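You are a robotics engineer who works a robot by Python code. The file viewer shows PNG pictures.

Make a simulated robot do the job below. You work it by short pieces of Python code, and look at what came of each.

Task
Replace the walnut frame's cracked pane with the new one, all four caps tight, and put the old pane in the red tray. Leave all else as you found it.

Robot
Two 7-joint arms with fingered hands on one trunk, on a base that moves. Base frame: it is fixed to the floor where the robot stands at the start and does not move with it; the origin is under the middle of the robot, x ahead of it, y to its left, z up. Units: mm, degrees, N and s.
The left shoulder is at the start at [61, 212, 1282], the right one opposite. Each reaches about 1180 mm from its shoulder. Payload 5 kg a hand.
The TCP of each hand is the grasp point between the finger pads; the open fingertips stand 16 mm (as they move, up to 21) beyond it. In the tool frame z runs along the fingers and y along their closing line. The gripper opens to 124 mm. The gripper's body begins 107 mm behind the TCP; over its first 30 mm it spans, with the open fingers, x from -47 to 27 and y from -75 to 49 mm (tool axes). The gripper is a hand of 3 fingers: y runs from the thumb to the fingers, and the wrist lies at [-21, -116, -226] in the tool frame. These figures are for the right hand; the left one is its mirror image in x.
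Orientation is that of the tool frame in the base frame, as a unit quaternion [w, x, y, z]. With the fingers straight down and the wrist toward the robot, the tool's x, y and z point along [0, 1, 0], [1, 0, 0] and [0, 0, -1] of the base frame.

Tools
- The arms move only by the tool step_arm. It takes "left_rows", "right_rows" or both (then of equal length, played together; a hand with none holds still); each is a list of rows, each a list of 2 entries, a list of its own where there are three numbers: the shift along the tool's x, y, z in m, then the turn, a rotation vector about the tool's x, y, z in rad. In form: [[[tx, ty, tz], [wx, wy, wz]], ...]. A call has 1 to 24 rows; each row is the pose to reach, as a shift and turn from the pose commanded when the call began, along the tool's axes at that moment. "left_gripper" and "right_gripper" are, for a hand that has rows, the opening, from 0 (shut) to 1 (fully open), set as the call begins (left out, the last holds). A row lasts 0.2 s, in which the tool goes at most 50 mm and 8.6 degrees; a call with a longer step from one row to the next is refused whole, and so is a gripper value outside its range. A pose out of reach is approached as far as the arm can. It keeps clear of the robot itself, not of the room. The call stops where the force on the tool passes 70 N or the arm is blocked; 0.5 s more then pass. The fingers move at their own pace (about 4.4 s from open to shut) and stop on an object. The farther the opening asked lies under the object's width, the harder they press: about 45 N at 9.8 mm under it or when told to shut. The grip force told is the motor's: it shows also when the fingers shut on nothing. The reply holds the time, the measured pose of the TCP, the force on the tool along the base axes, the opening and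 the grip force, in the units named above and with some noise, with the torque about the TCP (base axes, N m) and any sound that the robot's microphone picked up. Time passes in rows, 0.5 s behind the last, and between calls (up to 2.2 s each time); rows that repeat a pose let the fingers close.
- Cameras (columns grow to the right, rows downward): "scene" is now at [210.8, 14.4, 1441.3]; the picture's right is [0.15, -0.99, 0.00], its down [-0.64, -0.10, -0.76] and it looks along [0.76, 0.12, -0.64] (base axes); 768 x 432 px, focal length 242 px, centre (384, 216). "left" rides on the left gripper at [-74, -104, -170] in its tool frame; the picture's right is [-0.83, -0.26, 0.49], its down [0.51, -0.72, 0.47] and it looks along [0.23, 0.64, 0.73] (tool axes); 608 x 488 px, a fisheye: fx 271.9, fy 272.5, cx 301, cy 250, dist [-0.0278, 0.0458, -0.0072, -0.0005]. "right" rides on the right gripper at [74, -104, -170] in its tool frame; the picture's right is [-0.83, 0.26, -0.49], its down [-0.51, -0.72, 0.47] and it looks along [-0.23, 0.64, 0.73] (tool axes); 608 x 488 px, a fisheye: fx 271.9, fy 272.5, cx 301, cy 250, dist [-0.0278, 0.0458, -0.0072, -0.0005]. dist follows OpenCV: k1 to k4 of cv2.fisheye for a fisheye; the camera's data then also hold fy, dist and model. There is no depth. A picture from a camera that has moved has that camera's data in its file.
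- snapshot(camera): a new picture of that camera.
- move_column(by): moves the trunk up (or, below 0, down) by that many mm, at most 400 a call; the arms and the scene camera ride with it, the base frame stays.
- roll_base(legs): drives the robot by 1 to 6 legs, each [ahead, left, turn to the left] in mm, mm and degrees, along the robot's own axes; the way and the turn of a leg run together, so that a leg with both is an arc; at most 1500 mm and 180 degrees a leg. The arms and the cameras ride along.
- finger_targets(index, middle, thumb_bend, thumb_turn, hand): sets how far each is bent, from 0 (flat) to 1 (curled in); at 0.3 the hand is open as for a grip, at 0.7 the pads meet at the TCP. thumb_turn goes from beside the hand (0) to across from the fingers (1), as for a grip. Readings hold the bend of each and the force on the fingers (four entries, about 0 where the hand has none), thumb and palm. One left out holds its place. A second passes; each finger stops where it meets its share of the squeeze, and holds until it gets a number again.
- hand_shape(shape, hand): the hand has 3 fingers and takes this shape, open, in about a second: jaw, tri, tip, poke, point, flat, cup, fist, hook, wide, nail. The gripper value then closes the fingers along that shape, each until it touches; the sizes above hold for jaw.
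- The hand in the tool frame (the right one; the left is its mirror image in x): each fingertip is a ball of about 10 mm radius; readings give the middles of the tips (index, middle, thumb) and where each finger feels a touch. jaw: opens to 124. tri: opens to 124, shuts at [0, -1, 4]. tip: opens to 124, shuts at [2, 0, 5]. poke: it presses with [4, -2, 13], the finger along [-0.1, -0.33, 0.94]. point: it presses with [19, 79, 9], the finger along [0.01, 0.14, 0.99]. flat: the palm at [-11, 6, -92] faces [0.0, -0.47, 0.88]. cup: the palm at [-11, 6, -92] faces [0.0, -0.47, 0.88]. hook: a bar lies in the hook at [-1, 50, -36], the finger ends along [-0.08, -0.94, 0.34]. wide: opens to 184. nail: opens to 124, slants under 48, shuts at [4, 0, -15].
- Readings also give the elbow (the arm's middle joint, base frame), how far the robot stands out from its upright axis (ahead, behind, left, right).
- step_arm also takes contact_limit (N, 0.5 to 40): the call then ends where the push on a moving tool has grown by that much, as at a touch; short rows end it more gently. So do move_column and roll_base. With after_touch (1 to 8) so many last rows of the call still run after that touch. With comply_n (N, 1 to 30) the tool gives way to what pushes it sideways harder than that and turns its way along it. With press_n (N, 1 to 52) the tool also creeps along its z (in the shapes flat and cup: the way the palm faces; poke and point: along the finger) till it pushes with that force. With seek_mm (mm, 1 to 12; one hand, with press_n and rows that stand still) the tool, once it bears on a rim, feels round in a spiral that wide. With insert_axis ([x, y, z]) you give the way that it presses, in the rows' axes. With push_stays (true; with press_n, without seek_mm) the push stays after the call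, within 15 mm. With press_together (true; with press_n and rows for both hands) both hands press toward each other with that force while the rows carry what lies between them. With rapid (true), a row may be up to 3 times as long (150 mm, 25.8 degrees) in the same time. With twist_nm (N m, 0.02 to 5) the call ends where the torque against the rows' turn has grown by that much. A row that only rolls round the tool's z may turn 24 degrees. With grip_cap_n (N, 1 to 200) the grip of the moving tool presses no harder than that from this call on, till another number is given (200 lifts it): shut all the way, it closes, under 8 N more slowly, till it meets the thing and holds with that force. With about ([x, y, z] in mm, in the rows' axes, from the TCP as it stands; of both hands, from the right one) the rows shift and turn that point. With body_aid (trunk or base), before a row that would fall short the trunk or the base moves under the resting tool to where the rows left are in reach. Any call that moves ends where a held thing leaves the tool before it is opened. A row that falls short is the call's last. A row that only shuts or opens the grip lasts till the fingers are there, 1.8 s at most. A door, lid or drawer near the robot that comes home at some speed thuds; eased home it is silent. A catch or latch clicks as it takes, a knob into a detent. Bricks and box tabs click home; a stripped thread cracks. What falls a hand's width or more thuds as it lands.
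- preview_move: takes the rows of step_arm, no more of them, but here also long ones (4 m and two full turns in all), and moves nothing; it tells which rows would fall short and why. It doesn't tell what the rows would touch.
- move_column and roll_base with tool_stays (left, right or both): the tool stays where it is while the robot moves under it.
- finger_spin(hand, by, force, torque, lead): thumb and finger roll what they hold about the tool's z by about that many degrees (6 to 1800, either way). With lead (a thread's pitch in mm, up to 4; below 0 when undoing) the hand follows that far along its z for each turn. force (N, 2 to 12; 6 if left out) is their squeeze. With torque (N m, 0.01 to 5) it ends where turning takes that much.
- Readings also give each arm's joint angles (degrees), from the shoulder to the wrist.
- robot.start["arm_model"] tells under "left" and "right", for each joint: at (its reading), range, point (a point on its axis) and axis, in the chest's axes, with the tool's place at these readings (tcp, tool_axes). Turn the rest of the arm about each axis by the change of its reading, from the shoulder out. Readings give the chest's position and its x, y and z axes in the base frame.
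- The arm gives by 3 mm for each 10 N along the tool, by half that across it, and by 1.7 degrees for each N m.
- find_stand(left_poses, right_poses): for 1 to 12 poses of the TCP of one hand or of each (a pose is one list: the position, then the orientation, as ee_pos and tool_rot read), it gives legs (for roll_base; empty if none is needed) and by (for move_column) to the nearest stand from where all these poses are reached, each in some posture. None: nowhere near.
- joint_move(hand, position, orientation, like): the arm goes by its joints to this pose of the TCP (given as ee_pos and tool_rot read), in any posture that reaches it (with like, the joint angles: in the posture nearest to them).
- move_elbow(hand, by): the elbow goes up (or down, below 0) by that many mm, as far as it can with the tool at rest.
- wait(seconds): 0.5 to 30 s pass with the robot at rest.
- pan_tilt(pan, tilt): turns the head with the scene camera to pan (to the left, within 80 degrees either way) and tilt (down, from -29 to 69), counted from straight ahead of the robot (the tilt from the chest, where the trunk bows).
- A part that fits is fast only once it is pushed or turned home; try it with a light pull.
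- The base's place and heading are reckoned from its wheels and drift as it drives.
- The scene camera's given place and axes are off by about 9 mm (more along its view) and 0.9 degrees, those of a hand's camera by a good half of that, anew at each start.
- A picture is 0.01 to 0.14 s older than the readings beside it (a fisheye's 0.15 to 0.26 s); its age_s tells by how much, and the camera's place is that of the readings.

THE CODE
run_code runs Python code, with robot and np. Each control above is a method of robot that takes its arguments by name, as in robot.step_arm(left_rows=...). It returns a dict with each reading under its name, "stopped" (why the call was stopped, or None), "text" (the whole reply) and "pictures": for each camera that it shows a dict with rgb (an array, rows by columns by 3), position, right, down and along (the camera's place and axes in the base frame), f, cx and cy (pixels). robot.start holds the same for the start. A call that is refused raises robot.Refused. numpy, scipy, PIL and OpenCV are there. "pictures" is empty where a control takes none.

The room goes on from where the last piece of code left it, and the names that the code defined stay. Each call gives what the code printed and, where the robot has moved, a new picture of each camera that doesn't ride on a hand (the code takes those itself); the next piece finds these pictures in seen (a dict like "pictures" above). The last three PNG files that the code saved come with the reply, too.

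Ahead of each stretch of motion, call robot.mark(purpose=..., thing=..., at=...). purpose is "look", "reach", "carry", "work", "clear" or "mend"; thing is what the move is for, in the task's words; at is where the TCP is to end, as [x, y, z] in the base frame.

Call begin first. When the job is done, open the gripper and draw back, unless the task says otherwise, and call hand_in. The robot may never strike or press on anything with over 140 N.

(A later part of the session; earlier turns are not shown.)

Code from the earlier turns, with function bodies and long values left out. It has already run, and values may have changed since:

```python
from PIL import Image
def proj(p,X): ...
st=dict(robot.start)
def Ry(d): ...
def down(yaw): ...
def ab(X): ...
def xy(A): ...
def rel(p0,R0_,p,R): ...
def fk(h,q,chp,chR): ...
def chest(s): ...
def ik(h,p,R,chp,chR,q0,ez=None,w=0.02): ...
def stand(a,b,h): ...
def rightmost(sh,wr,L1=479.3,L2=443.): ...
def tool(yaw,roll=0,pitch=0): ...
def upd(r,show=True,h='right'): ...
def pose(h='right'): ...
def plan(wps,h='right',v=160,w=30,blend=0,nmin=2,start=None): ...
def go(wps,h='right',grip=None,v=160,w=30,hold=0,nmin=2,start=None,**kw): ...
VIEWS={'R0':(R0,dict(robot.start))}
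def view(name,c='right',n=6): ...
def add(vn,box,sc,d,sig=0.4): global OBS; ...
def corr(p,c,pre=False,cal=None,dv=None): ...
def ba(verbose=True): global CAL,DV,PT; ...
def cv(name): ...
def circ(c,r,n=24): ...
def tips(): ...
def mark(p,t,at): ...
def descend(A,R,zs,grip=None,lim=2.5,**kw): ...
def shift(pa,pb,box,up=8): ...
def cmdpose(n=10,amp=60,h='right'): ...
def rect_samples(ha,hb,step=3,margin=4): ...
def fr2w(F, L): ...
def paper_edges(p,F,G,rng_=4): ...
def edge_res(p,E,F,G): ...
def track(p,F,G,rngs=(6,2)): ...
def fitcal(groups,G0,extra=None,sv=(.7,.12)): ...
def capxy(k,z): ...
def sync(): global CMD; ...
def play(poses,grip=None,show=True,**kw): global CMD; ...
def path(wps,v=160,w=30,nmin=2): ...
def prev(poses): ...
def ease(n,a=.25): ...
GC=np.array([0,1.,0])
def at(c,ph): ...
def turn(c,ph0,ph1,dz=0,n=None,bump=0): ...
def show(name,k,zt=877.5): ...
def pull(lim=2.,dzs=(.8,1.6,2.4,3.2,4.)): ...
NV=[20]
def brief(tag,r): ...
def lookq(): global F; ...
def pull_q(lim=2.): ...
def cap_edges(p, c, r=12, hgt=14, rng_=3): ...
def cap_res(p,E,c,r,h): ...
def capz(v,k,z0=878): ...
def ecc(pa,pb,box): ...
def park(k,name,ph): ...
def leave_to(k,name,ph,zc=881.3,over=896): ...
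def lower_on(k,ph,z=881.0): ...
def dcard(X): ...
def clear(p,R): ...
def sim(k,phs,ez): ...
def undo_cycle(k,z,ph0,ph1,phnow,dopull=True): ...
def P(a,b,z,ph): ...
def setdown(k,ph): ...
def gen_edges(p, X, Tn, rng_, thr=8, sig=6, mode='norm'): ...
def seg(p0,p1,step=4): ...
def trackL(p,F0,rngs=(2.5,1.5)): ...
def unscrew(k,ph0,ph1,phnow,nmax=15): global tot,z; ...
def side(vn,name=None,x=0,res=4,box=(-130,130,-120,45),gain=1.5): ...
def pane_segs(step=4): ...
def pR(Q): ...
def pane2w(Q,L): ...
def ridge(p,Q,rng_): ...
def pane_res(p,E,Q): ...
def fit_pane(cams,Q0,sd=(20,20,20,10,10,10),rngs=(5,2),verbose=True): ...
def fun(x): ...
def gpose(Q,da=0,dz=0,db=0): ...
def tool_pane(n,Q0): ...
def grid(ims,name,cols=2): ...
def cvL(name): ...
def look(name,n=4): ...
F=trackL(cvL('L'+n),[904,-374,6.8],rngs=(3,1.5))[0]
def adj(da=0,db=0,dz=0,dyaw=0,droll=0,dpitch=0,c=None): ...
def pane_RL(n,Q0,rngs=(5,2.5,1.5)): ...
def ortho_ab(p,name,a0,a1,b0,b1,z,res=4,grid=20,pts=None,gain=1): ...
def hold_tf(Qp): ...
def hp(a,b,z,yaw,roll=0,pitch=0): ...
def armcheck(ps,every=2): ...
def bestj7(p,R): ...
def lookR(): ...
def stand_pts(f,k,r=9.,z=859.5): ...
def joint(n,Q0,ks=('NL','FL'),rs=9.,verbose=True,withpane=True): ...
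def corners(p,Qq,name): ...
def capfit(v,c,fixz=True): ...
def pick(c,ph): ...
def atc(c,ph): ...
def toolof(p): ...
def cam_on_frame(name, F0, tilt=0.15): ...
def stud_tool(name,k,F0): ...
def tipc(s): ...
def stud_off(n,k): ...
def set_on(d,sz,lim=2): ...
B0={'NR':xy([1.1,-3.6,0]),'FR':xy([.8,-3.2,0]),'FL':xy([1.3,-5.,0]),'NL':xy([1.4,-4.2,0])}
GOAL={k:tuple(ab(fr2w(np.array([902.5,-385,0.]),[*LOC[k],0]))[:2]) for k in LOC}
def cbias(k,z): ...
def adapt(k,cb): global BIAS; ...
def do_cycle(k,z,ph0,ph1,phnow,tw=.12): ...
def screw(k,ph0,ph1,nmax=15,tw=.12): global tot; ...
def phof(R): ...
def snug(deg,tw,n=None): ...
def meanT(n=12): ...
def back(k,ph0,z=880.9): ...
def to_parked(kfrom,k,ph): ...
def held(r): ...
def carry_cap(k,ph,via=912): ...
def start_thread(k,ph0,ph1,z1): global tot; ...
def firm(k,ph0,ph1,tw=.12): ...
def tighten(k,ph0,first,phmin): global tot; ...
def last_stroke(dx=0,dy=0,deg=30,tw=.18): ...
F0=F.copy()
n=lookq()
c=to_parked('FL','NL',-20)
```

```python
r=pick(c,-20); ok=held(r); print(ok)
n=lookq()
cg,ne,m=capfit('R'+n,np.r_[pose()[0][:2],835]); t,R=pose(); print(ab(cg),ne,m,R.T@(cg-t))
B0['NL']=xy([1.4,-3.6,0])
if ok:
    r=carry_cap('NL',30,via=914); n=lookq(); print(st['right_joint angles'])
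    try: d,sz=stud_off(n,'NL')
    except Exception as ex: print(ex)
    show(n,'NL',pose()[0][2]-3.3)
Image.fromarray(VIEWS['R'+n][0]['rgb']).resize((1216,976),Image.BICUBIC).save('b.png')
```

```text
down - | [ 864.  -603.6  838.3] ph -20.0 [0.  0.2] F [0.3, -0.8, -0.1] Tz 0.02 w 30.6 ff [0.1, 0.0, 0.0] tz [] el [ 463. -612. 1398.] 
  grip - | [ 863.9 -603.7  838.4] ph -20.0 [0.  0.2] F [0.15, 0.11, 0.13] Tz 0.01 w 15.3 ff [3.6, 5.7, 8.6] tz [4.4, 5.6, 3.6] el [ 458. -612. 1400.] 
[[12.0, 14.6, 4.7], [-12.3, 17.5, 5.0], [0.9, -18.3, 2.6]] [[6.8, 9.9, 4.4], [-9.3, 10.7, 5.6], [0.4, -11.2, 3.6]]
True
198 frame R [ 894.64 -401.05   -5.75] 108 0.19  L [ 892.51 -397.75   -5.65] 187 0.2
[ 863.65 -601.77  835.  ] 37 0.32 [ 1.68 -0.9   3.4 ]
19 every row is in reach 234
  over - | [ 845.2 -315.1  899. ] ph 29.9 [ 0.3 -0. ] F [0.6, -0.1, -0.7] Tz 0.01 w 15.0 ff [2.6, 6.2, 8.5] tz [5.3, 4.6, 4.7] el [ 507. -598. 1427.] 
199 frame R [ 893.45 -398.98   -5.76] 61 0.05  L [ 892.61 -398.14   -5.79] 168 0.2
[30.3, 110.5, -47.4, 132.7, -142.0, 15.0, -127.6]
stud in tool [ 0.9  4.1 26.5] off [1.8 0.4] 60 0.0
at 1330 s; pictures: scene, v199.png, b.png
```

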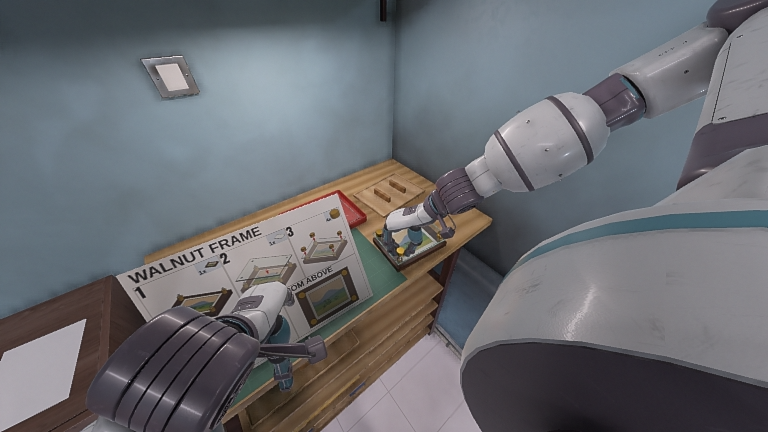

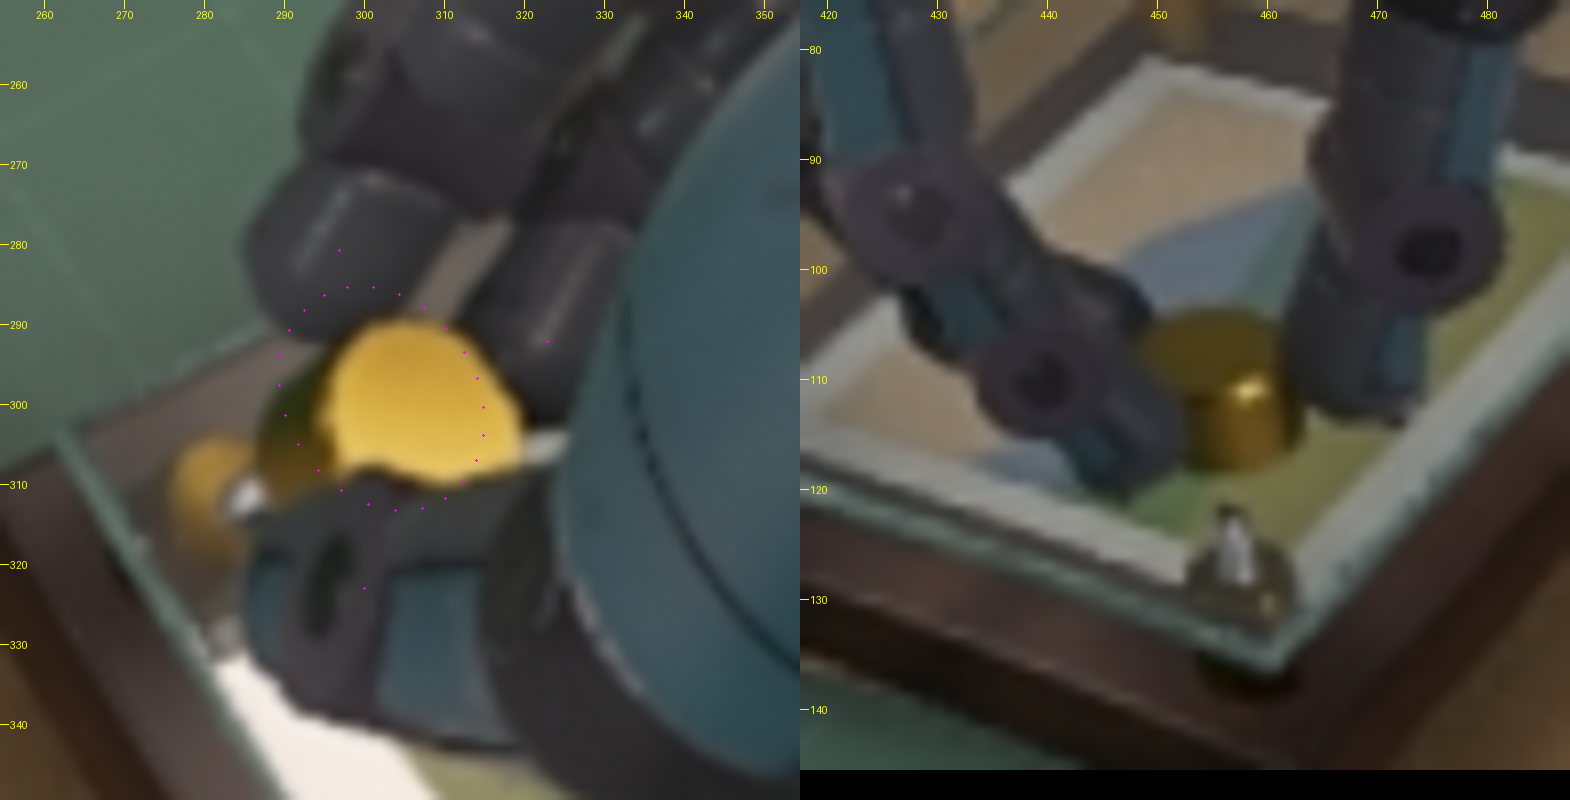

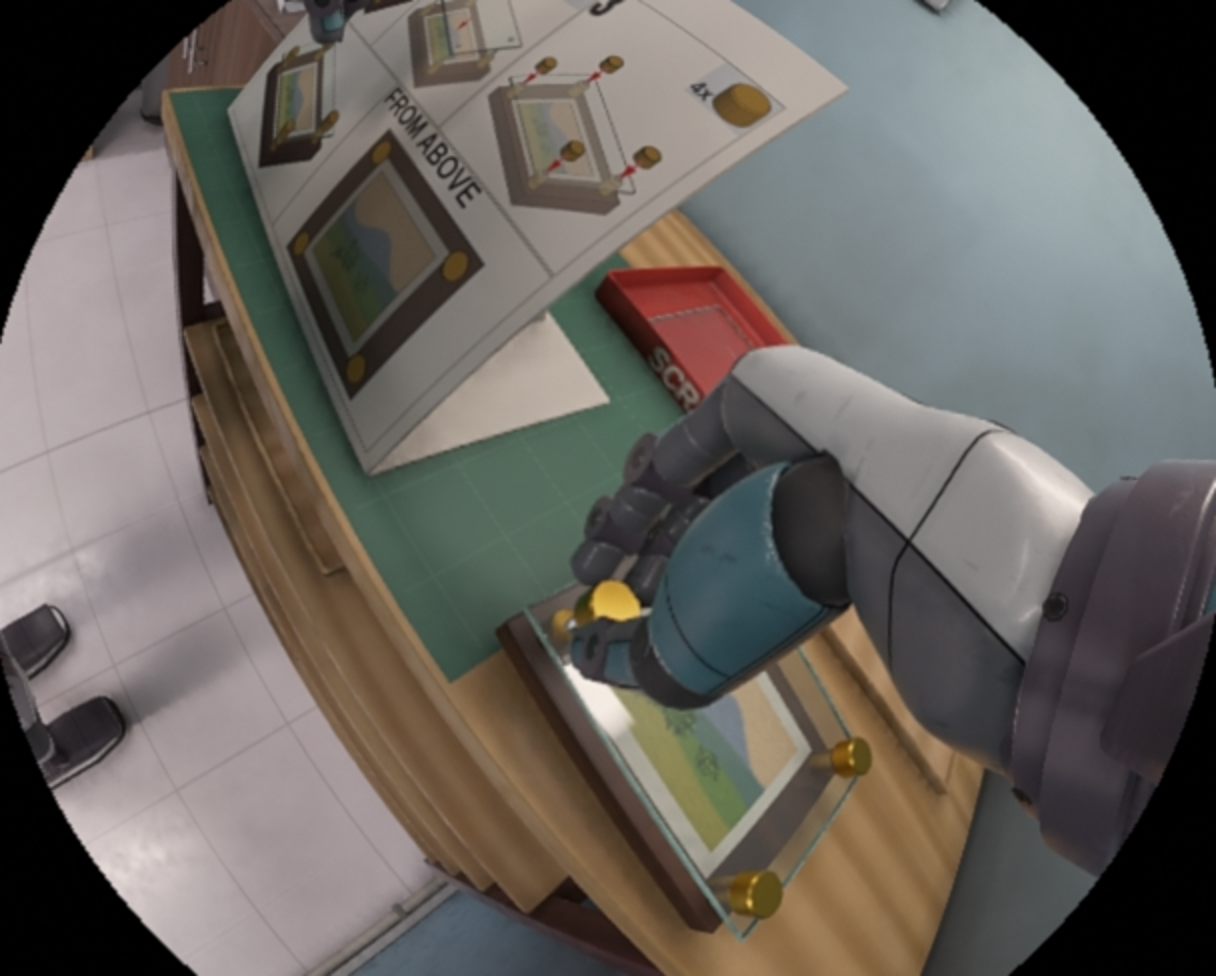

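```python
r=set_on(np.array([2.2,.8]),sz)
n=lookq()
try: d,sz=stud_off(n,'NL')
except Exception as ex: print(ex)
show(n,'NL',pose()[0][2]-3.3); print(ab(CMD[0]+CMD[1]@GC-capxy('NL',0)))
```

```text
on stopped in row 15 (right hand): the force on the tool changed by as much as was asked; the | [ 843.8 -312.9  884.9] ph 29.8 [ 0.1 -0.1] F [-1.8, 0.2, -1.0] Tz -0.01 w 14.3 ff [3.0, 5.7, 8.9] tz [3.8, 4.4, 3.6] el [ 508. -601. 1409.] 
200 frame R [ 892.67 -400.32   -5.98] 62 0.04  L [ 892.82 -397.99   -5.84] 155 0.21
stud in tool [-1.2  2.1 11.3] off [-0.2 -1. ] 61 0.0
[  0.26  -1.78 885.43]
at 1333 s; pictures: scene, v200.png
```

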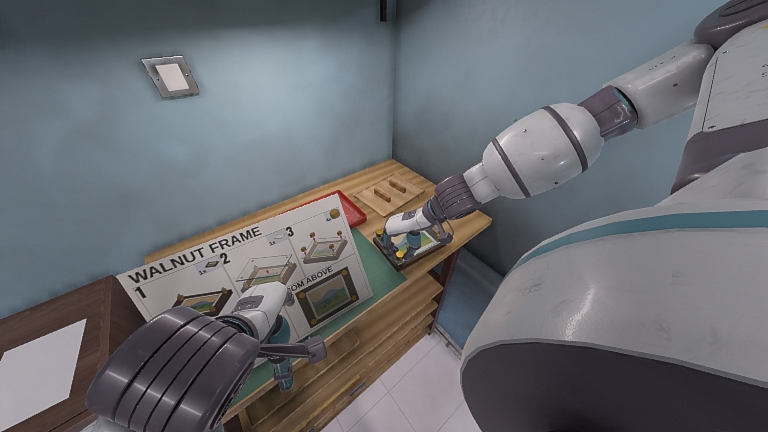

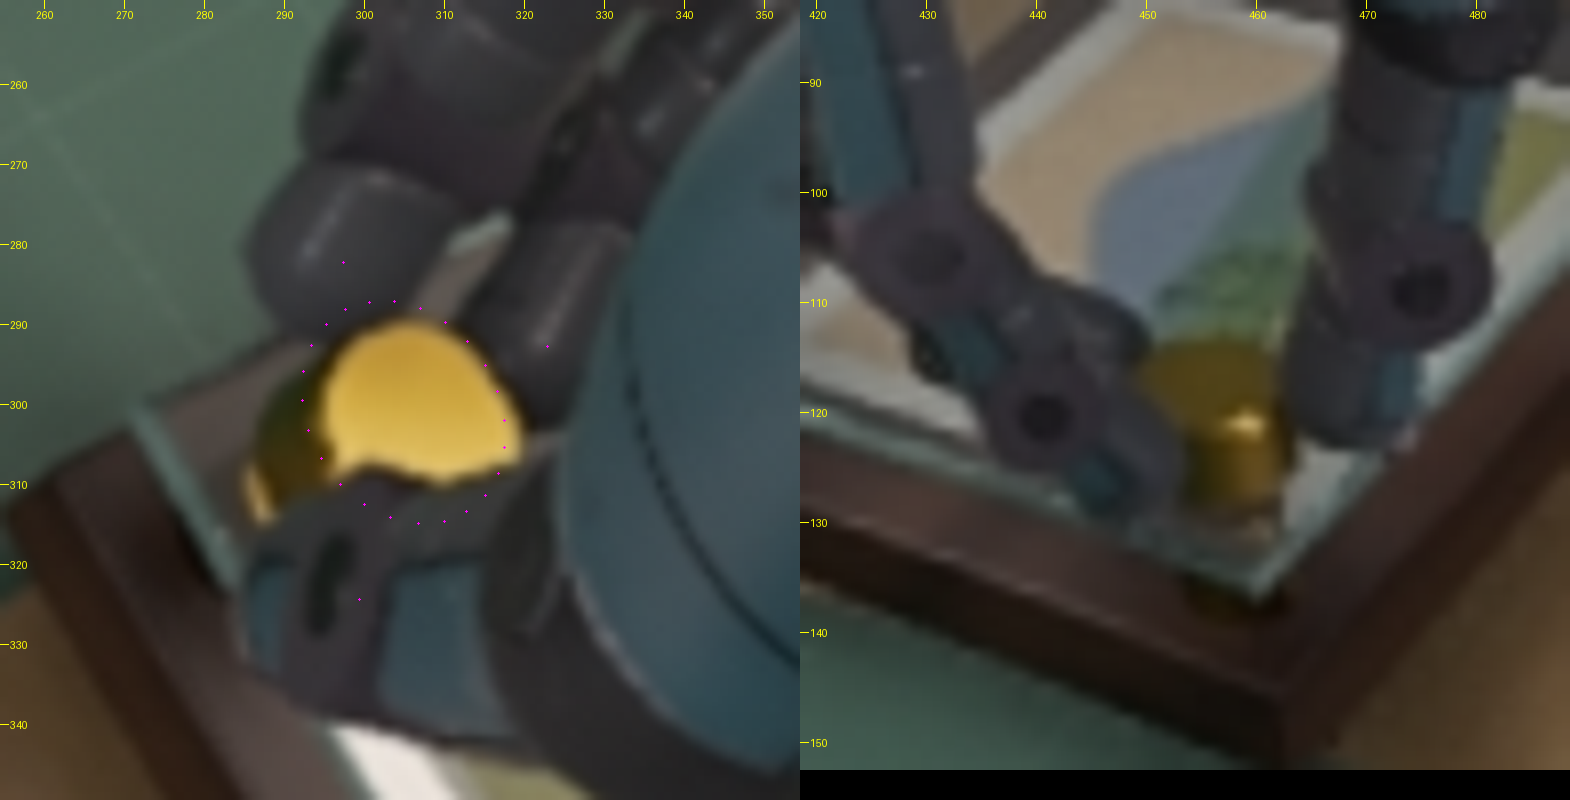

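```python
mark('work','near left cap',capxy('NL',881.3))
B0['NL']=xy([.9,-2.3,0]); BIAS=np.zeros(3); GOAL['NL']=(849,-304); tot=0; z0=CMD[0][2]
res=start_thread('NL',30,-66,min(885.,z0-.5)); print(res,tot,st['right_joint angles'])
n=lookq()
if res=='caught': res=screw('NL',30,-66,nmax=4)
print(st['right_joint angles']); show(str(NV[0]),'NL',880)
```

```text
turn - | [ 844.8 -312.5  885.4] ph -65.8 [-0.1 -0.2] F [1.5, 0.1, -0.6] Tz 0.02 w 13.6 ff [4.9, 7.7, 10.8] tz [4.7, 5.1, 3.2] el [ 573. -598. 1196.] 
201 frame R [ 892.15 -400.31   -5.73] 88 0.07  L [ 891.85 -398.42   -5.35] 172 0.2
  turn - | [ 843.3 -311.9  885. ] ph -65.7 [ 0.1 -0. ] F [0.2, -0.9, -0.6] Tz 0.01 w 12.9 ff [5.6, 8.5, 11.6] tz [5.0, 5.1, 3.5] el [ 573. -599. 1202.] 
202 frame R [ 891.98 -403.01   -6.32] 88 0.07  L [ 891.32 -398.78   -5.1 ] 173 0.19
  pull stopped in row 3 (right hand): the force on the tool changed by as much as was asked; the  | [ 843.1 -312.1  885. ] ph -65.7 [0. 0.] F [-0.2, -0.2, 1.0] Tz 0.0 w 13.0 ff [6.1, 7.6, 11.3] tz [5.2, 5.2, 3.9] el [ 570. -596. 1203.] 
caught 192 [54.0, 81.0, -56.8, 138.7, -142.2, 104.6, -49.3]
203 frame R [ 893.56 -401.7    -5.14] 90 0.03  L [ 891.47 -398.45   -5.06] 170 0.21
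  turn - | [ 842.9 -313.7  884.4] ph -66.0 [ 0.1 -0.6] F [0.8, 1.1, -0.1] Tz 0.0 w 16.5 ff [7.0, 5.1, 10.4] tz [6.0, 4.2, 2.8] el [ 576. -597. 1203.] 
204 frame R [ 891.4  -402.5    -5.94] 89 0.06  L [ 890.97 -399.05   -4.88] 167 0.19
== 288 on cap [ 841.15 -312.5 ] bias [0.32 0.32] capz 879.98
  turn - | [ 842.  -313.4  884.6] ph -65.9 [ 0.  -0.3] F [1.6, 0.3, 0.7] Tz 0.0 w 16.3 ff [4.5, 4.0, 5.9] tz [4.9, 5.4, 4.0] el [ 575. -600. 1208.] 
205 frame R [ 891.06 -401.18   -4.88] 90 0.08  L [ 891.1  -398.84   -4.91] 165 0.22
== 384 on cap [ 841.32 -312.27] bias [0.35 0.34] capz 879.83
  turn - | [ 842.9 -313.6  884.8] ph -66.0 [ 0.1 -0.6] F [3.1, -1.0, -0.4] Tz 0.01 w 16.1 ff [8.3, 7.1, 9.3] tz [5.5, 5.4, 3.5] el [ 580. -596. 1212.] 
206 frame R [ 891.95 -400.66   -4.8 ] 91 0.1  L [ 890.7  -399.1    -4.77] 166 0.19
== 480 on cap [ 840.72 -312.64] bias [0.61 0.53] capz 879.72
  turn - | [ 841.3 -315.2  884.4] ph -65.8 [-0.  -0.4] F [2.3, -0.9, 0.0] Tz 0.03 w 12.6 ff [5.7, 7.7, 10.3] tz [5.4, 5.7, 3.9] el [ 577. -600. 1213.] 
207 frame R [ 892.12 -401.69   -4.7 ] 91 0.09  L [ 890.78 -399.02   -4.76] 168 0.2
== 576 on cap [ 840.78 -312.56] bias [0.67 0.6 ] capz 878.96
[60.7, 81.6, -64.2, 139.0, -141.9, 104.3, -47.7]
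at 1388 s; pictures: scene, v207.png
```

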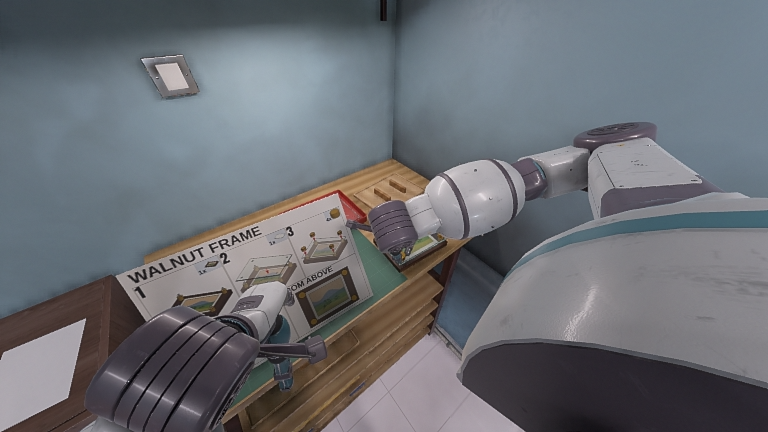

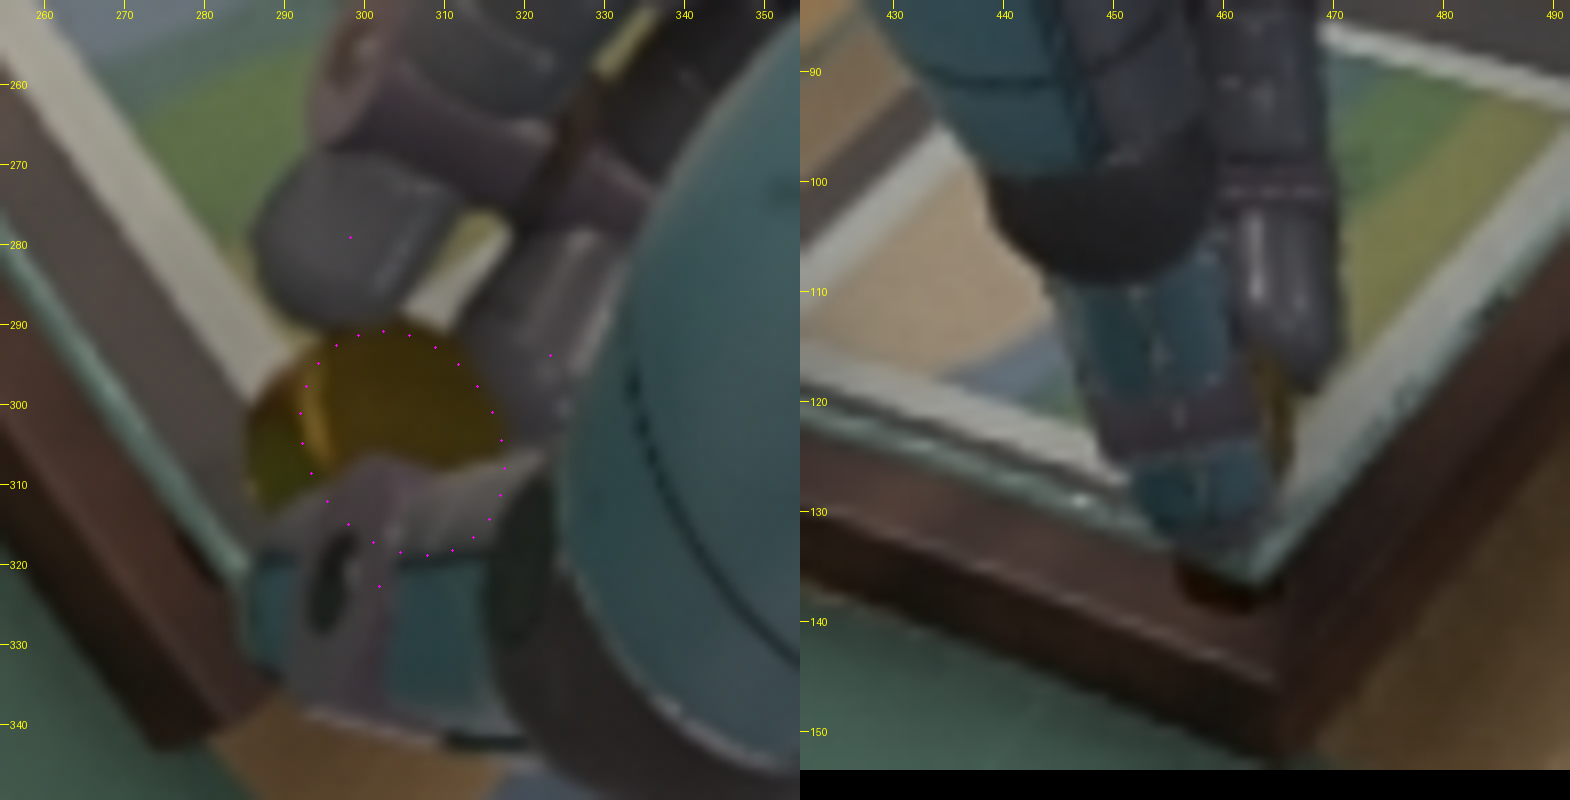

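```python
B0['NL']=xy([1.3,-1.9,0])
res=screw('NL',30,-66,nmax=9); print(st['right_joint angles'])
```

```text
turn - | [ 842.9 -314.1  883.9] ph -66.0 [ 0.4 -0.5] F [1.9, -3.8, 0.3] Tz 0.06 w 12.2 ff [6.9, 9.9, 10.5] tz [5.1, 5.9, 4.1] el [ 580. -597. 1213.] 
208 frame R [ 890.89 -401.64   -5.29] 91 0.05  L [ 890.33 -398.81   -4.71] 168 0.2
== 672 on cap [ 840.26 -312.41] bias [0.92 0.63] capz 878.21
  turn - | [ 841.  -313.6  882.4] ph -66.0 [ 0.4 -0.6] F [1.9, -3.5, 0.7] Tz 0.03 w 13.7 ff [5.8, 8.8, 9.5] tz [4.2, 4.8, 4.0] el [ 580. -597. 1211.] 
209 frame R [ 891.05 -402.36   -5.38] 89 0.09  L [ 890.44 -398.57   -4.72] 169 0.2
== 768 on cap [ 840.38 -312.16] bias [0.97 0.64] capz 878.28
  turn - | [ 843.6 -315.4  884.4] ph -66.0 [ 0.4 -0.6] F [-0.3, -2.1, -0.5] Tz 0.04 w 14.8 ff [4.9, 8.1, 9.7] tz [4.8, 4.7, 4.2] el [ 578. -596. 1214.] 
210 frame R [ 891.33 -402.25   -5.52] 89 0.08  L [ 890.33 -398.33   -4.79] 167 0.2
== 864 on cap [ 840.38 -311.86] bias [1.06 0.63] capz 877.7
  turn - | [ 842.1 -314.4  882. ] ph -66.1 [0.4 0.1] F [2.8, -3.4, 0.1] Tz 0.05 w 15.6 ff [5.8, 9.4, 8.6] tz [5.1, 5.1, 4.1] el [ 581. -603. 1219.] 
211 frame R [ 890.19 -402.05   -5.15] 91 0.07  L [ 890.02 -397.91   -4.75] 168 0.22
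== 960 on cap [ 840.   -311.48] bias [1.26 0.59] capz 878.19
  turn - | [ 843.1 -312.6  882.6] ph -66.1 [0.5 0. ] F [0.6, -1.8, -0.4] Tz 0.04 w 14.7 ff [6.1, 7.7, 9.6] tz [5.1, 5.5, 3.5] el [ 580. -599. 1218.] 
212 frame R [ 889.41 -399.63   -5.43] 90 0.08  L [ 889.04 -396.73   -5.1 ] 171 0.2
== 1056 on cap [ 839.55 -309.99] bias [1.49 0.21] capz 877.97
  turn - | [ 841.3 -313.4  883.2] ph -66.4 [0.4 0.2] F [1.2, -2.6, 0.4] Tz 0.01 w 14.5 ff [6.1, 7.8, 8.7] tz [4.3, 6.0, 3.8] el [ 579. -600. 1217.] 
213 frame R [ 889.15 -400.02   -5.14] 92 0.07  L [ 888.97 -396.37   -5.19] 167 0.2
== 1152 on cap [ 839.62 -309.54] bias [1.49 0.13] capz 877.25
  turn - | [ 841.3 -311.8  882.4] ph -66.1 [ 0.4 -0.2] F [1.5, -2.6, 0.5] Tz 0.03 w 15.2 ff [6.2, 8.5, 9.5] tz [4.9, 4.8, 3.5] el [ 583. -599. 1219.] 
214 frame R [ 890.71 -400.19   -5.83] 89 0.11  L [ 888.95 -395.85   -5.31] 166 0.19
== 1248 on cap [ 839.78 -308.93] bias [1.5 0. ] capz 876.96
  turn - | [ 842.3 -310.8  882.5] ph -66.2 [ 0.4 -0. ] F [-0.9, 0.4, 0.1] Tz 0.02 w 15.7 ff [7.3, 5.8, 10.8] tz [4.7, 5.1, 3.9] el [ 582. -598. 1220.] 
215 frame R [ 890.01 -399.07   -6.16] 91 0.05  L [ 889.48 -395.31   -5.77] 164 0.21
== 1344 on cap [ 841.01 -308.  ] bias [ 1.24 -0.22] capz 876.75
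  turn - | [ 842.6 -309.8  881.9] ph -66.1 [0.4 0.1] F [-1.2, -2.5, 0.4] Tz 0.0 w 16.8 ff [4.8, 6.3, 9.4] tz [4.8, 5.2, 3.3] el [ 584. -597. 1218.] 
216 frame R [ 890.13 -396.68   -6.43] 90 0.08  L [ 889.61 -395.06   -5.9 ] 162 0.2
== 1440 on cap [ 841.34 -307.64] bias [ 1.25 -0.28] capz 876.39
[69.0, 81.6, -73.0, 138.8, -141.1, 103.3, -46.0]
at 1479 s; pictures: scene
```

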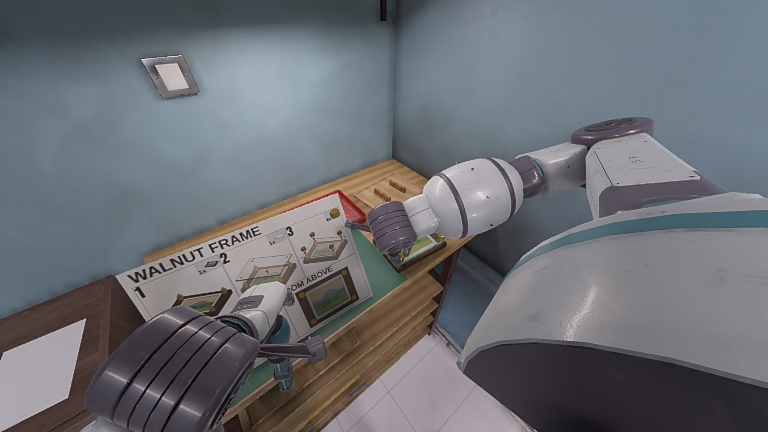

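```python
B0['NL']=xy([1.7,-2.8,0]); BIAS=np.zeros(3)
r=firm('NL',30,-66); n=str(NV[0]); print(tot+30-phof(CMD[1]), stud_tool('R'+n,'NL',F)[:3]); show(n,'NL',876.5)
```

```text
firm - | [ 843.  -308.8  880.8] ph -65.9 [0.5 0.2] F [1.3, -0.7, -0.4] Tz 0.12 w 17.2 ff [11.1, 11.4, 16.6] tz [4.3, 4.1, 3.1] el [ 585. -598. 1220.] 
217 frame R [ 888.8  -399.38   -6.43] 89 0.07  L [ 888.93 -395.51   -6.2 ] 163 0.24
1536.0 (array([-1.94,  3.03,  7.71]), 88, np.float64(0.09))
at 1489 s; pictures: scene, v217.png
```

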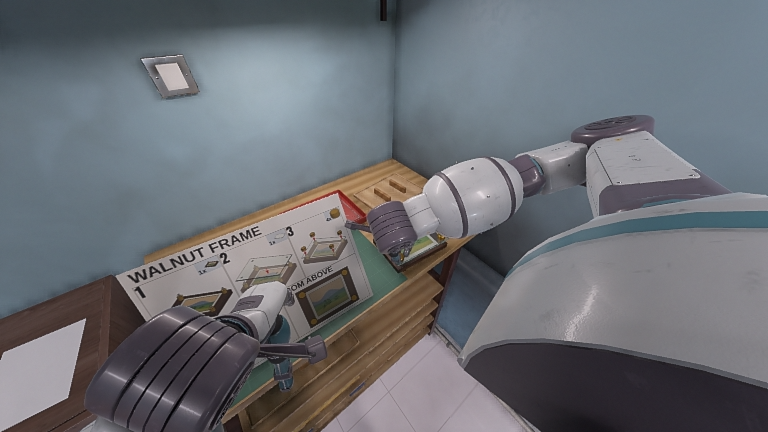

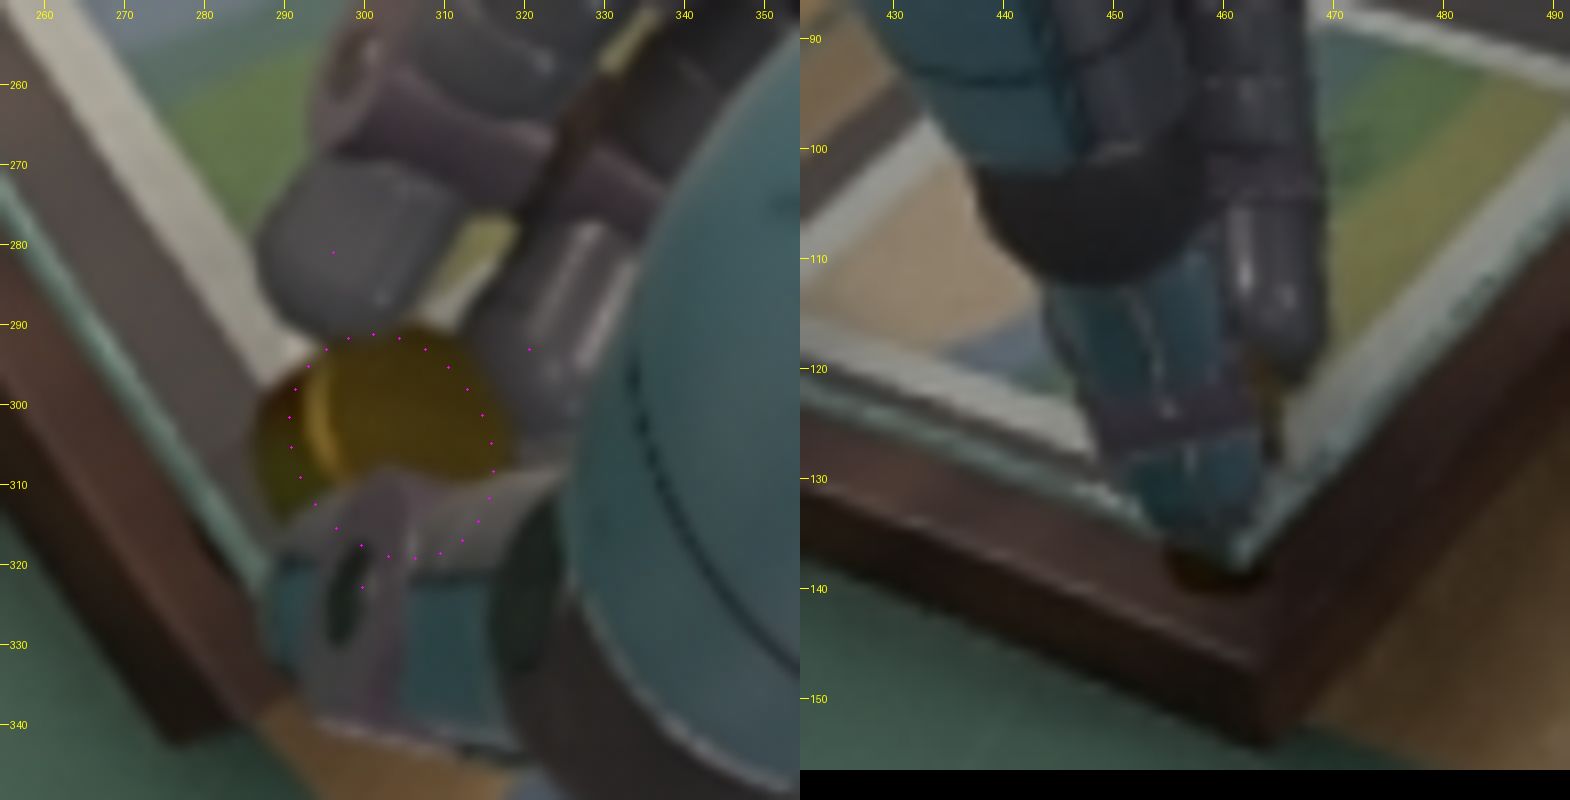

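```python
r,c=back('NL',0,880.8)
n=lookq(); s=stud_tool('R'+n,'NL',F); print(s[:3])
cg,ne,m=capfit('R'+n,np.r_[pose()[0][:2],876.5]); t,R=pose(); print('cap in tool',R.T@(cg-t),ne,m)
dx,dy=np.clip(s[0][:2]-[-.8,3.8],-1.5,1.5)
if not r['stopped'] and abs(s[0][2]-8)<2:
    r,n=last_stroke(dx,dy,deg=40,tw=.19); print(stud_tool('R'+n,'NL',F)[:3])
show(n,'NL',876.5)
```

```text
218 frame R [ 890.79 -397.27   -4.97] 34 0.07  L [ 888.3  -395.26   -6.31] 140 0.19
(array([0.11, 1.79, 7.69]), 34, np.float64(0.1))
cap in tool [0.14 1.68 4.8 ] 51 0.35
  final stopped in row 15 (right hand): the torque grew by the amount asked; the commanded pose is | [ 839.6 -310.4  881.2] ph -34.7 [ 0.8 -0.2] F [1.2, 2.8, 1.1] Tz 0.05 w 11.9 ff [11.8, 13.8, 17.0] tz [5.2, 3.8, 4.1] el [ 523. -619. 1272.] 
turned 35.1 [0.02, -0.01, 0.05] [[12.8, 13.1, 4.0], [-12.7, 18.2, 4.3], [4.6, -16.9, 4.1]]
219 frame R [ 888.48 -398.62   -5.7 ] 37 0.1  L [ 887.06 -397.48   -5.63] 149 0.22
frame moved [-1.24 -2.23  0.68]
(array([-3.05,  2.76,  7.16]), 37, np.float64(0.1))
at 1498 s; pictures: scene, v219.png
```

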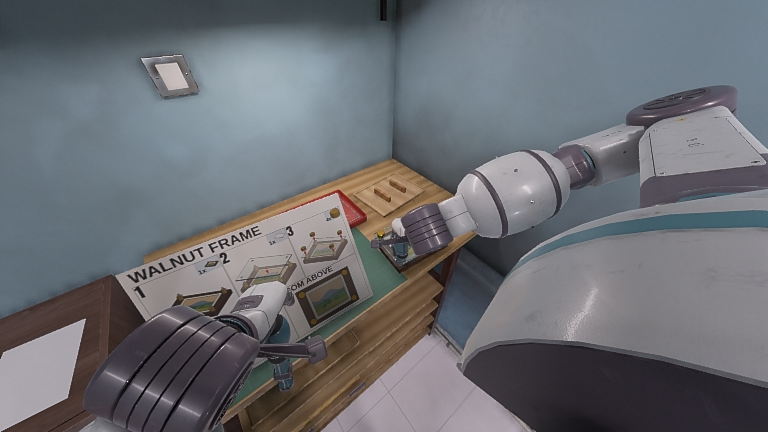

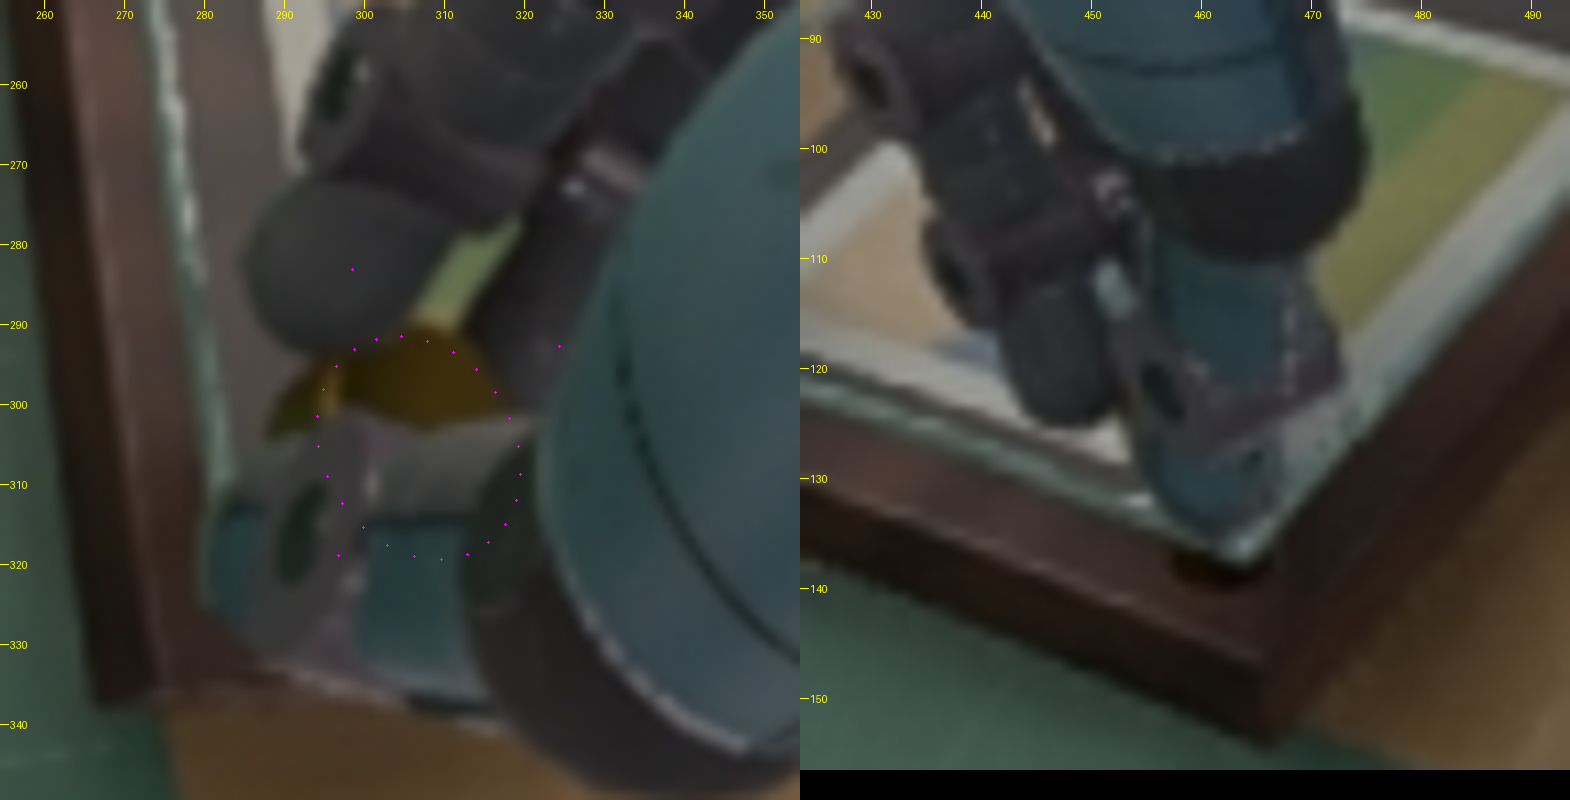

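```python
t,R=CMD; cnew=t+R@np.array([-2.0,-.6+1,0]); print(ab(cnew-capxy('NL',0)))
c=np.r_[(cnew*.5+(capxy('NL',0)+xy([.6,-2.6,0]))*.5)[:2],880.7]
r=play([CMD]+turn(c,phof(R),-12,n=5,bump=1.2),grip=30/124,show=False); brief('back',r)
n=lookq(); s=stud_tool('R'+n,'NL',F); print(s[:3])
cg,ne,m=capfit('R'+n,np.r_[pose()[0][:2],876.5]); t,R=pose(); ct=R.T@(cg-t); print('cap in tool',ct,ne,m)
for nm in ('194','218',n):
    p=cv('R'+nm); t_,R_=toolof(p); c_,_,_=capfit('R'+nm,t_+R_@[0,2,4.3]); print(nm,R_.T@(c_-t_),proj(p,c_))
show(n,'NL',876.5)
```

```text
[  0.1   -1.49 881.17]
  back - | [ 839.  -312.3  881.9] ph -11.5 [-0.  -0.5] F [-0.4, 0.2, 0.0] Tz -0.03 w 31.4 ff [0.0, 0.1, 0.1] tz [] el [ 484. -623. 1316.] 
220 frame R [ 888.85 -400.29   -5.03] 18 0.1  L [ 887.42 -397.42   -5.58] 133 0.18
(array([-1.8 ,  3.09,  7.81]), 17, np.float64(0.1))
cap in tool [-1.55  1.97  5.42] 52 0.33
194 [-2.68  5.18  4.31] [307.29 301.51]
218 [-0.61  3.19  4.3 ] [304.61 302.36]
220 [-2.33  5.19  4.32] [306.94 301.31]
at 1500 s; pictures: scene, v220.png
```

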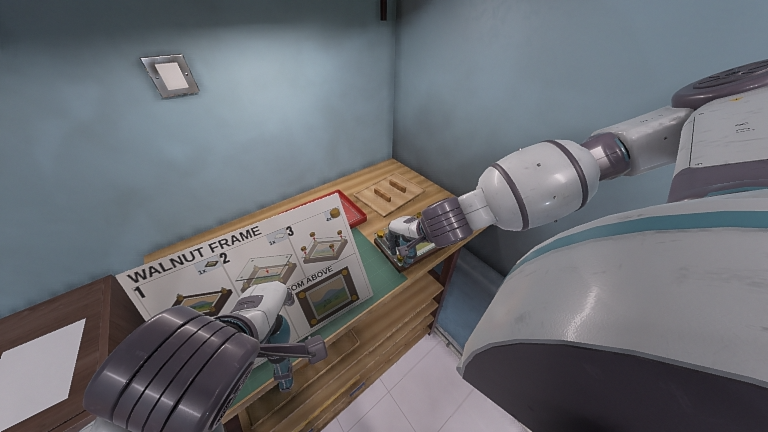

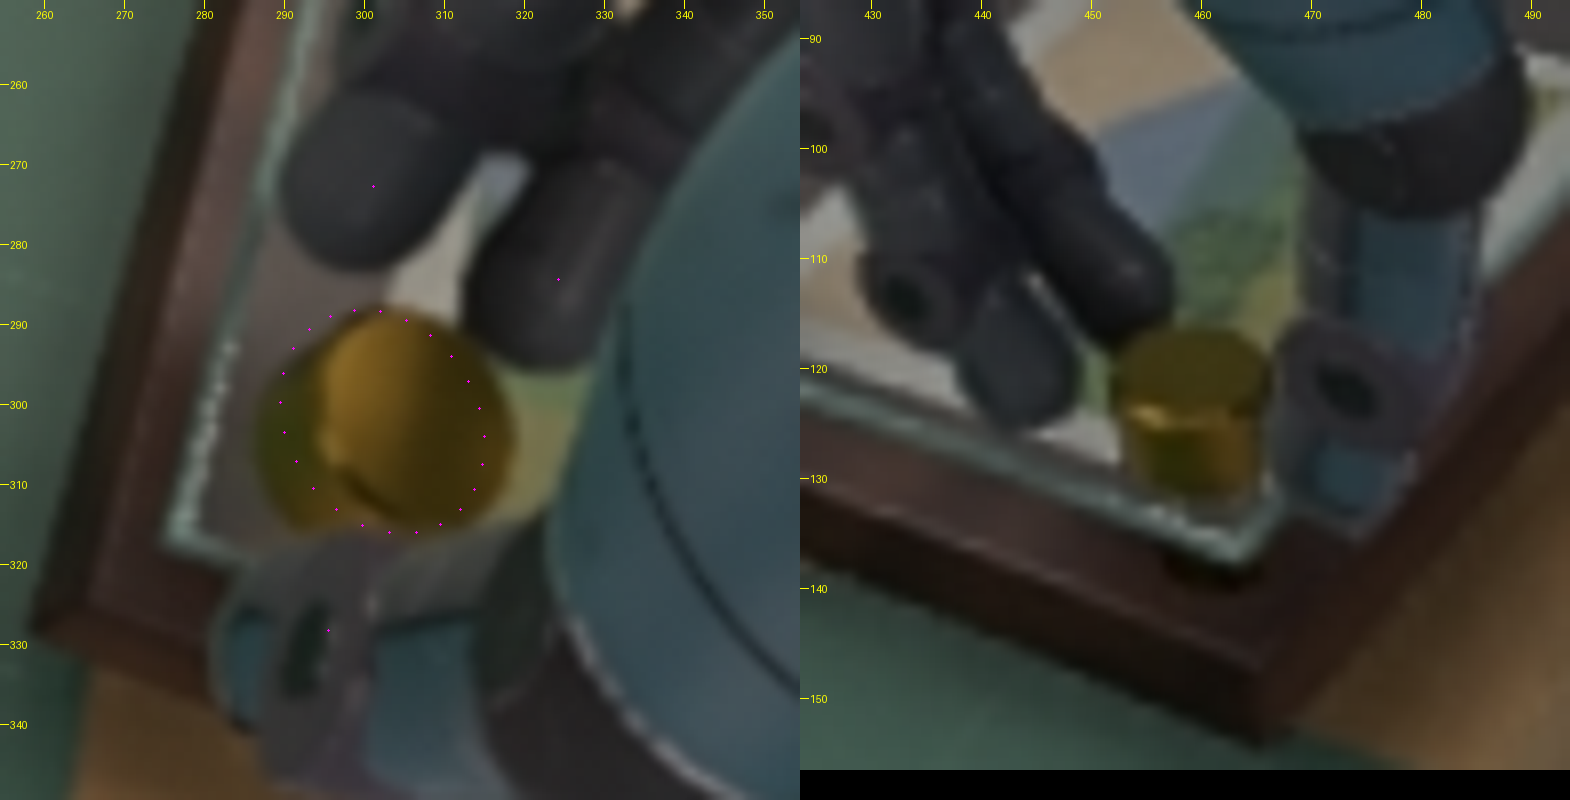

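```python
r,n=last_stroke(-1.1,0,deg=26,tw=.18); print(stud_tool('R'+n,'NL',F)[:3]); show(n,'NL',876.5)
```

```text
final stopped in row 15 (right hand): the torque grew by the amount asked; the commanded pose is | [ 838.8 -313.5  879.8] ph -34.5 [ 0.3 -0.5] F [-0.1, -0.2, 0.3] Tz 0.16 w 17.4 ff [12.1, 10.7, 16.4] tz [3.8, 4.0, 3.3] el [ 523. -618. 1278.] 
turned 22.8 [-0.02, -0.01, 0.16] [[13.1, 14.5, 3.6], [-13.4, 16.8, 3.5], [-0.3, -17.2, 2.6]]
221 frame R [ 886.83 -401.39   -6.15] 37 0.1  L [ 886.16 -399.3    -6.  ] 142 0.21
frame moved [-1.26 -1.88 -0.42]
(array([-0.65,  3.38,  6.36]), 37, np.float64(0.1))
at 1505 s; pictures: scene, v221.png
```

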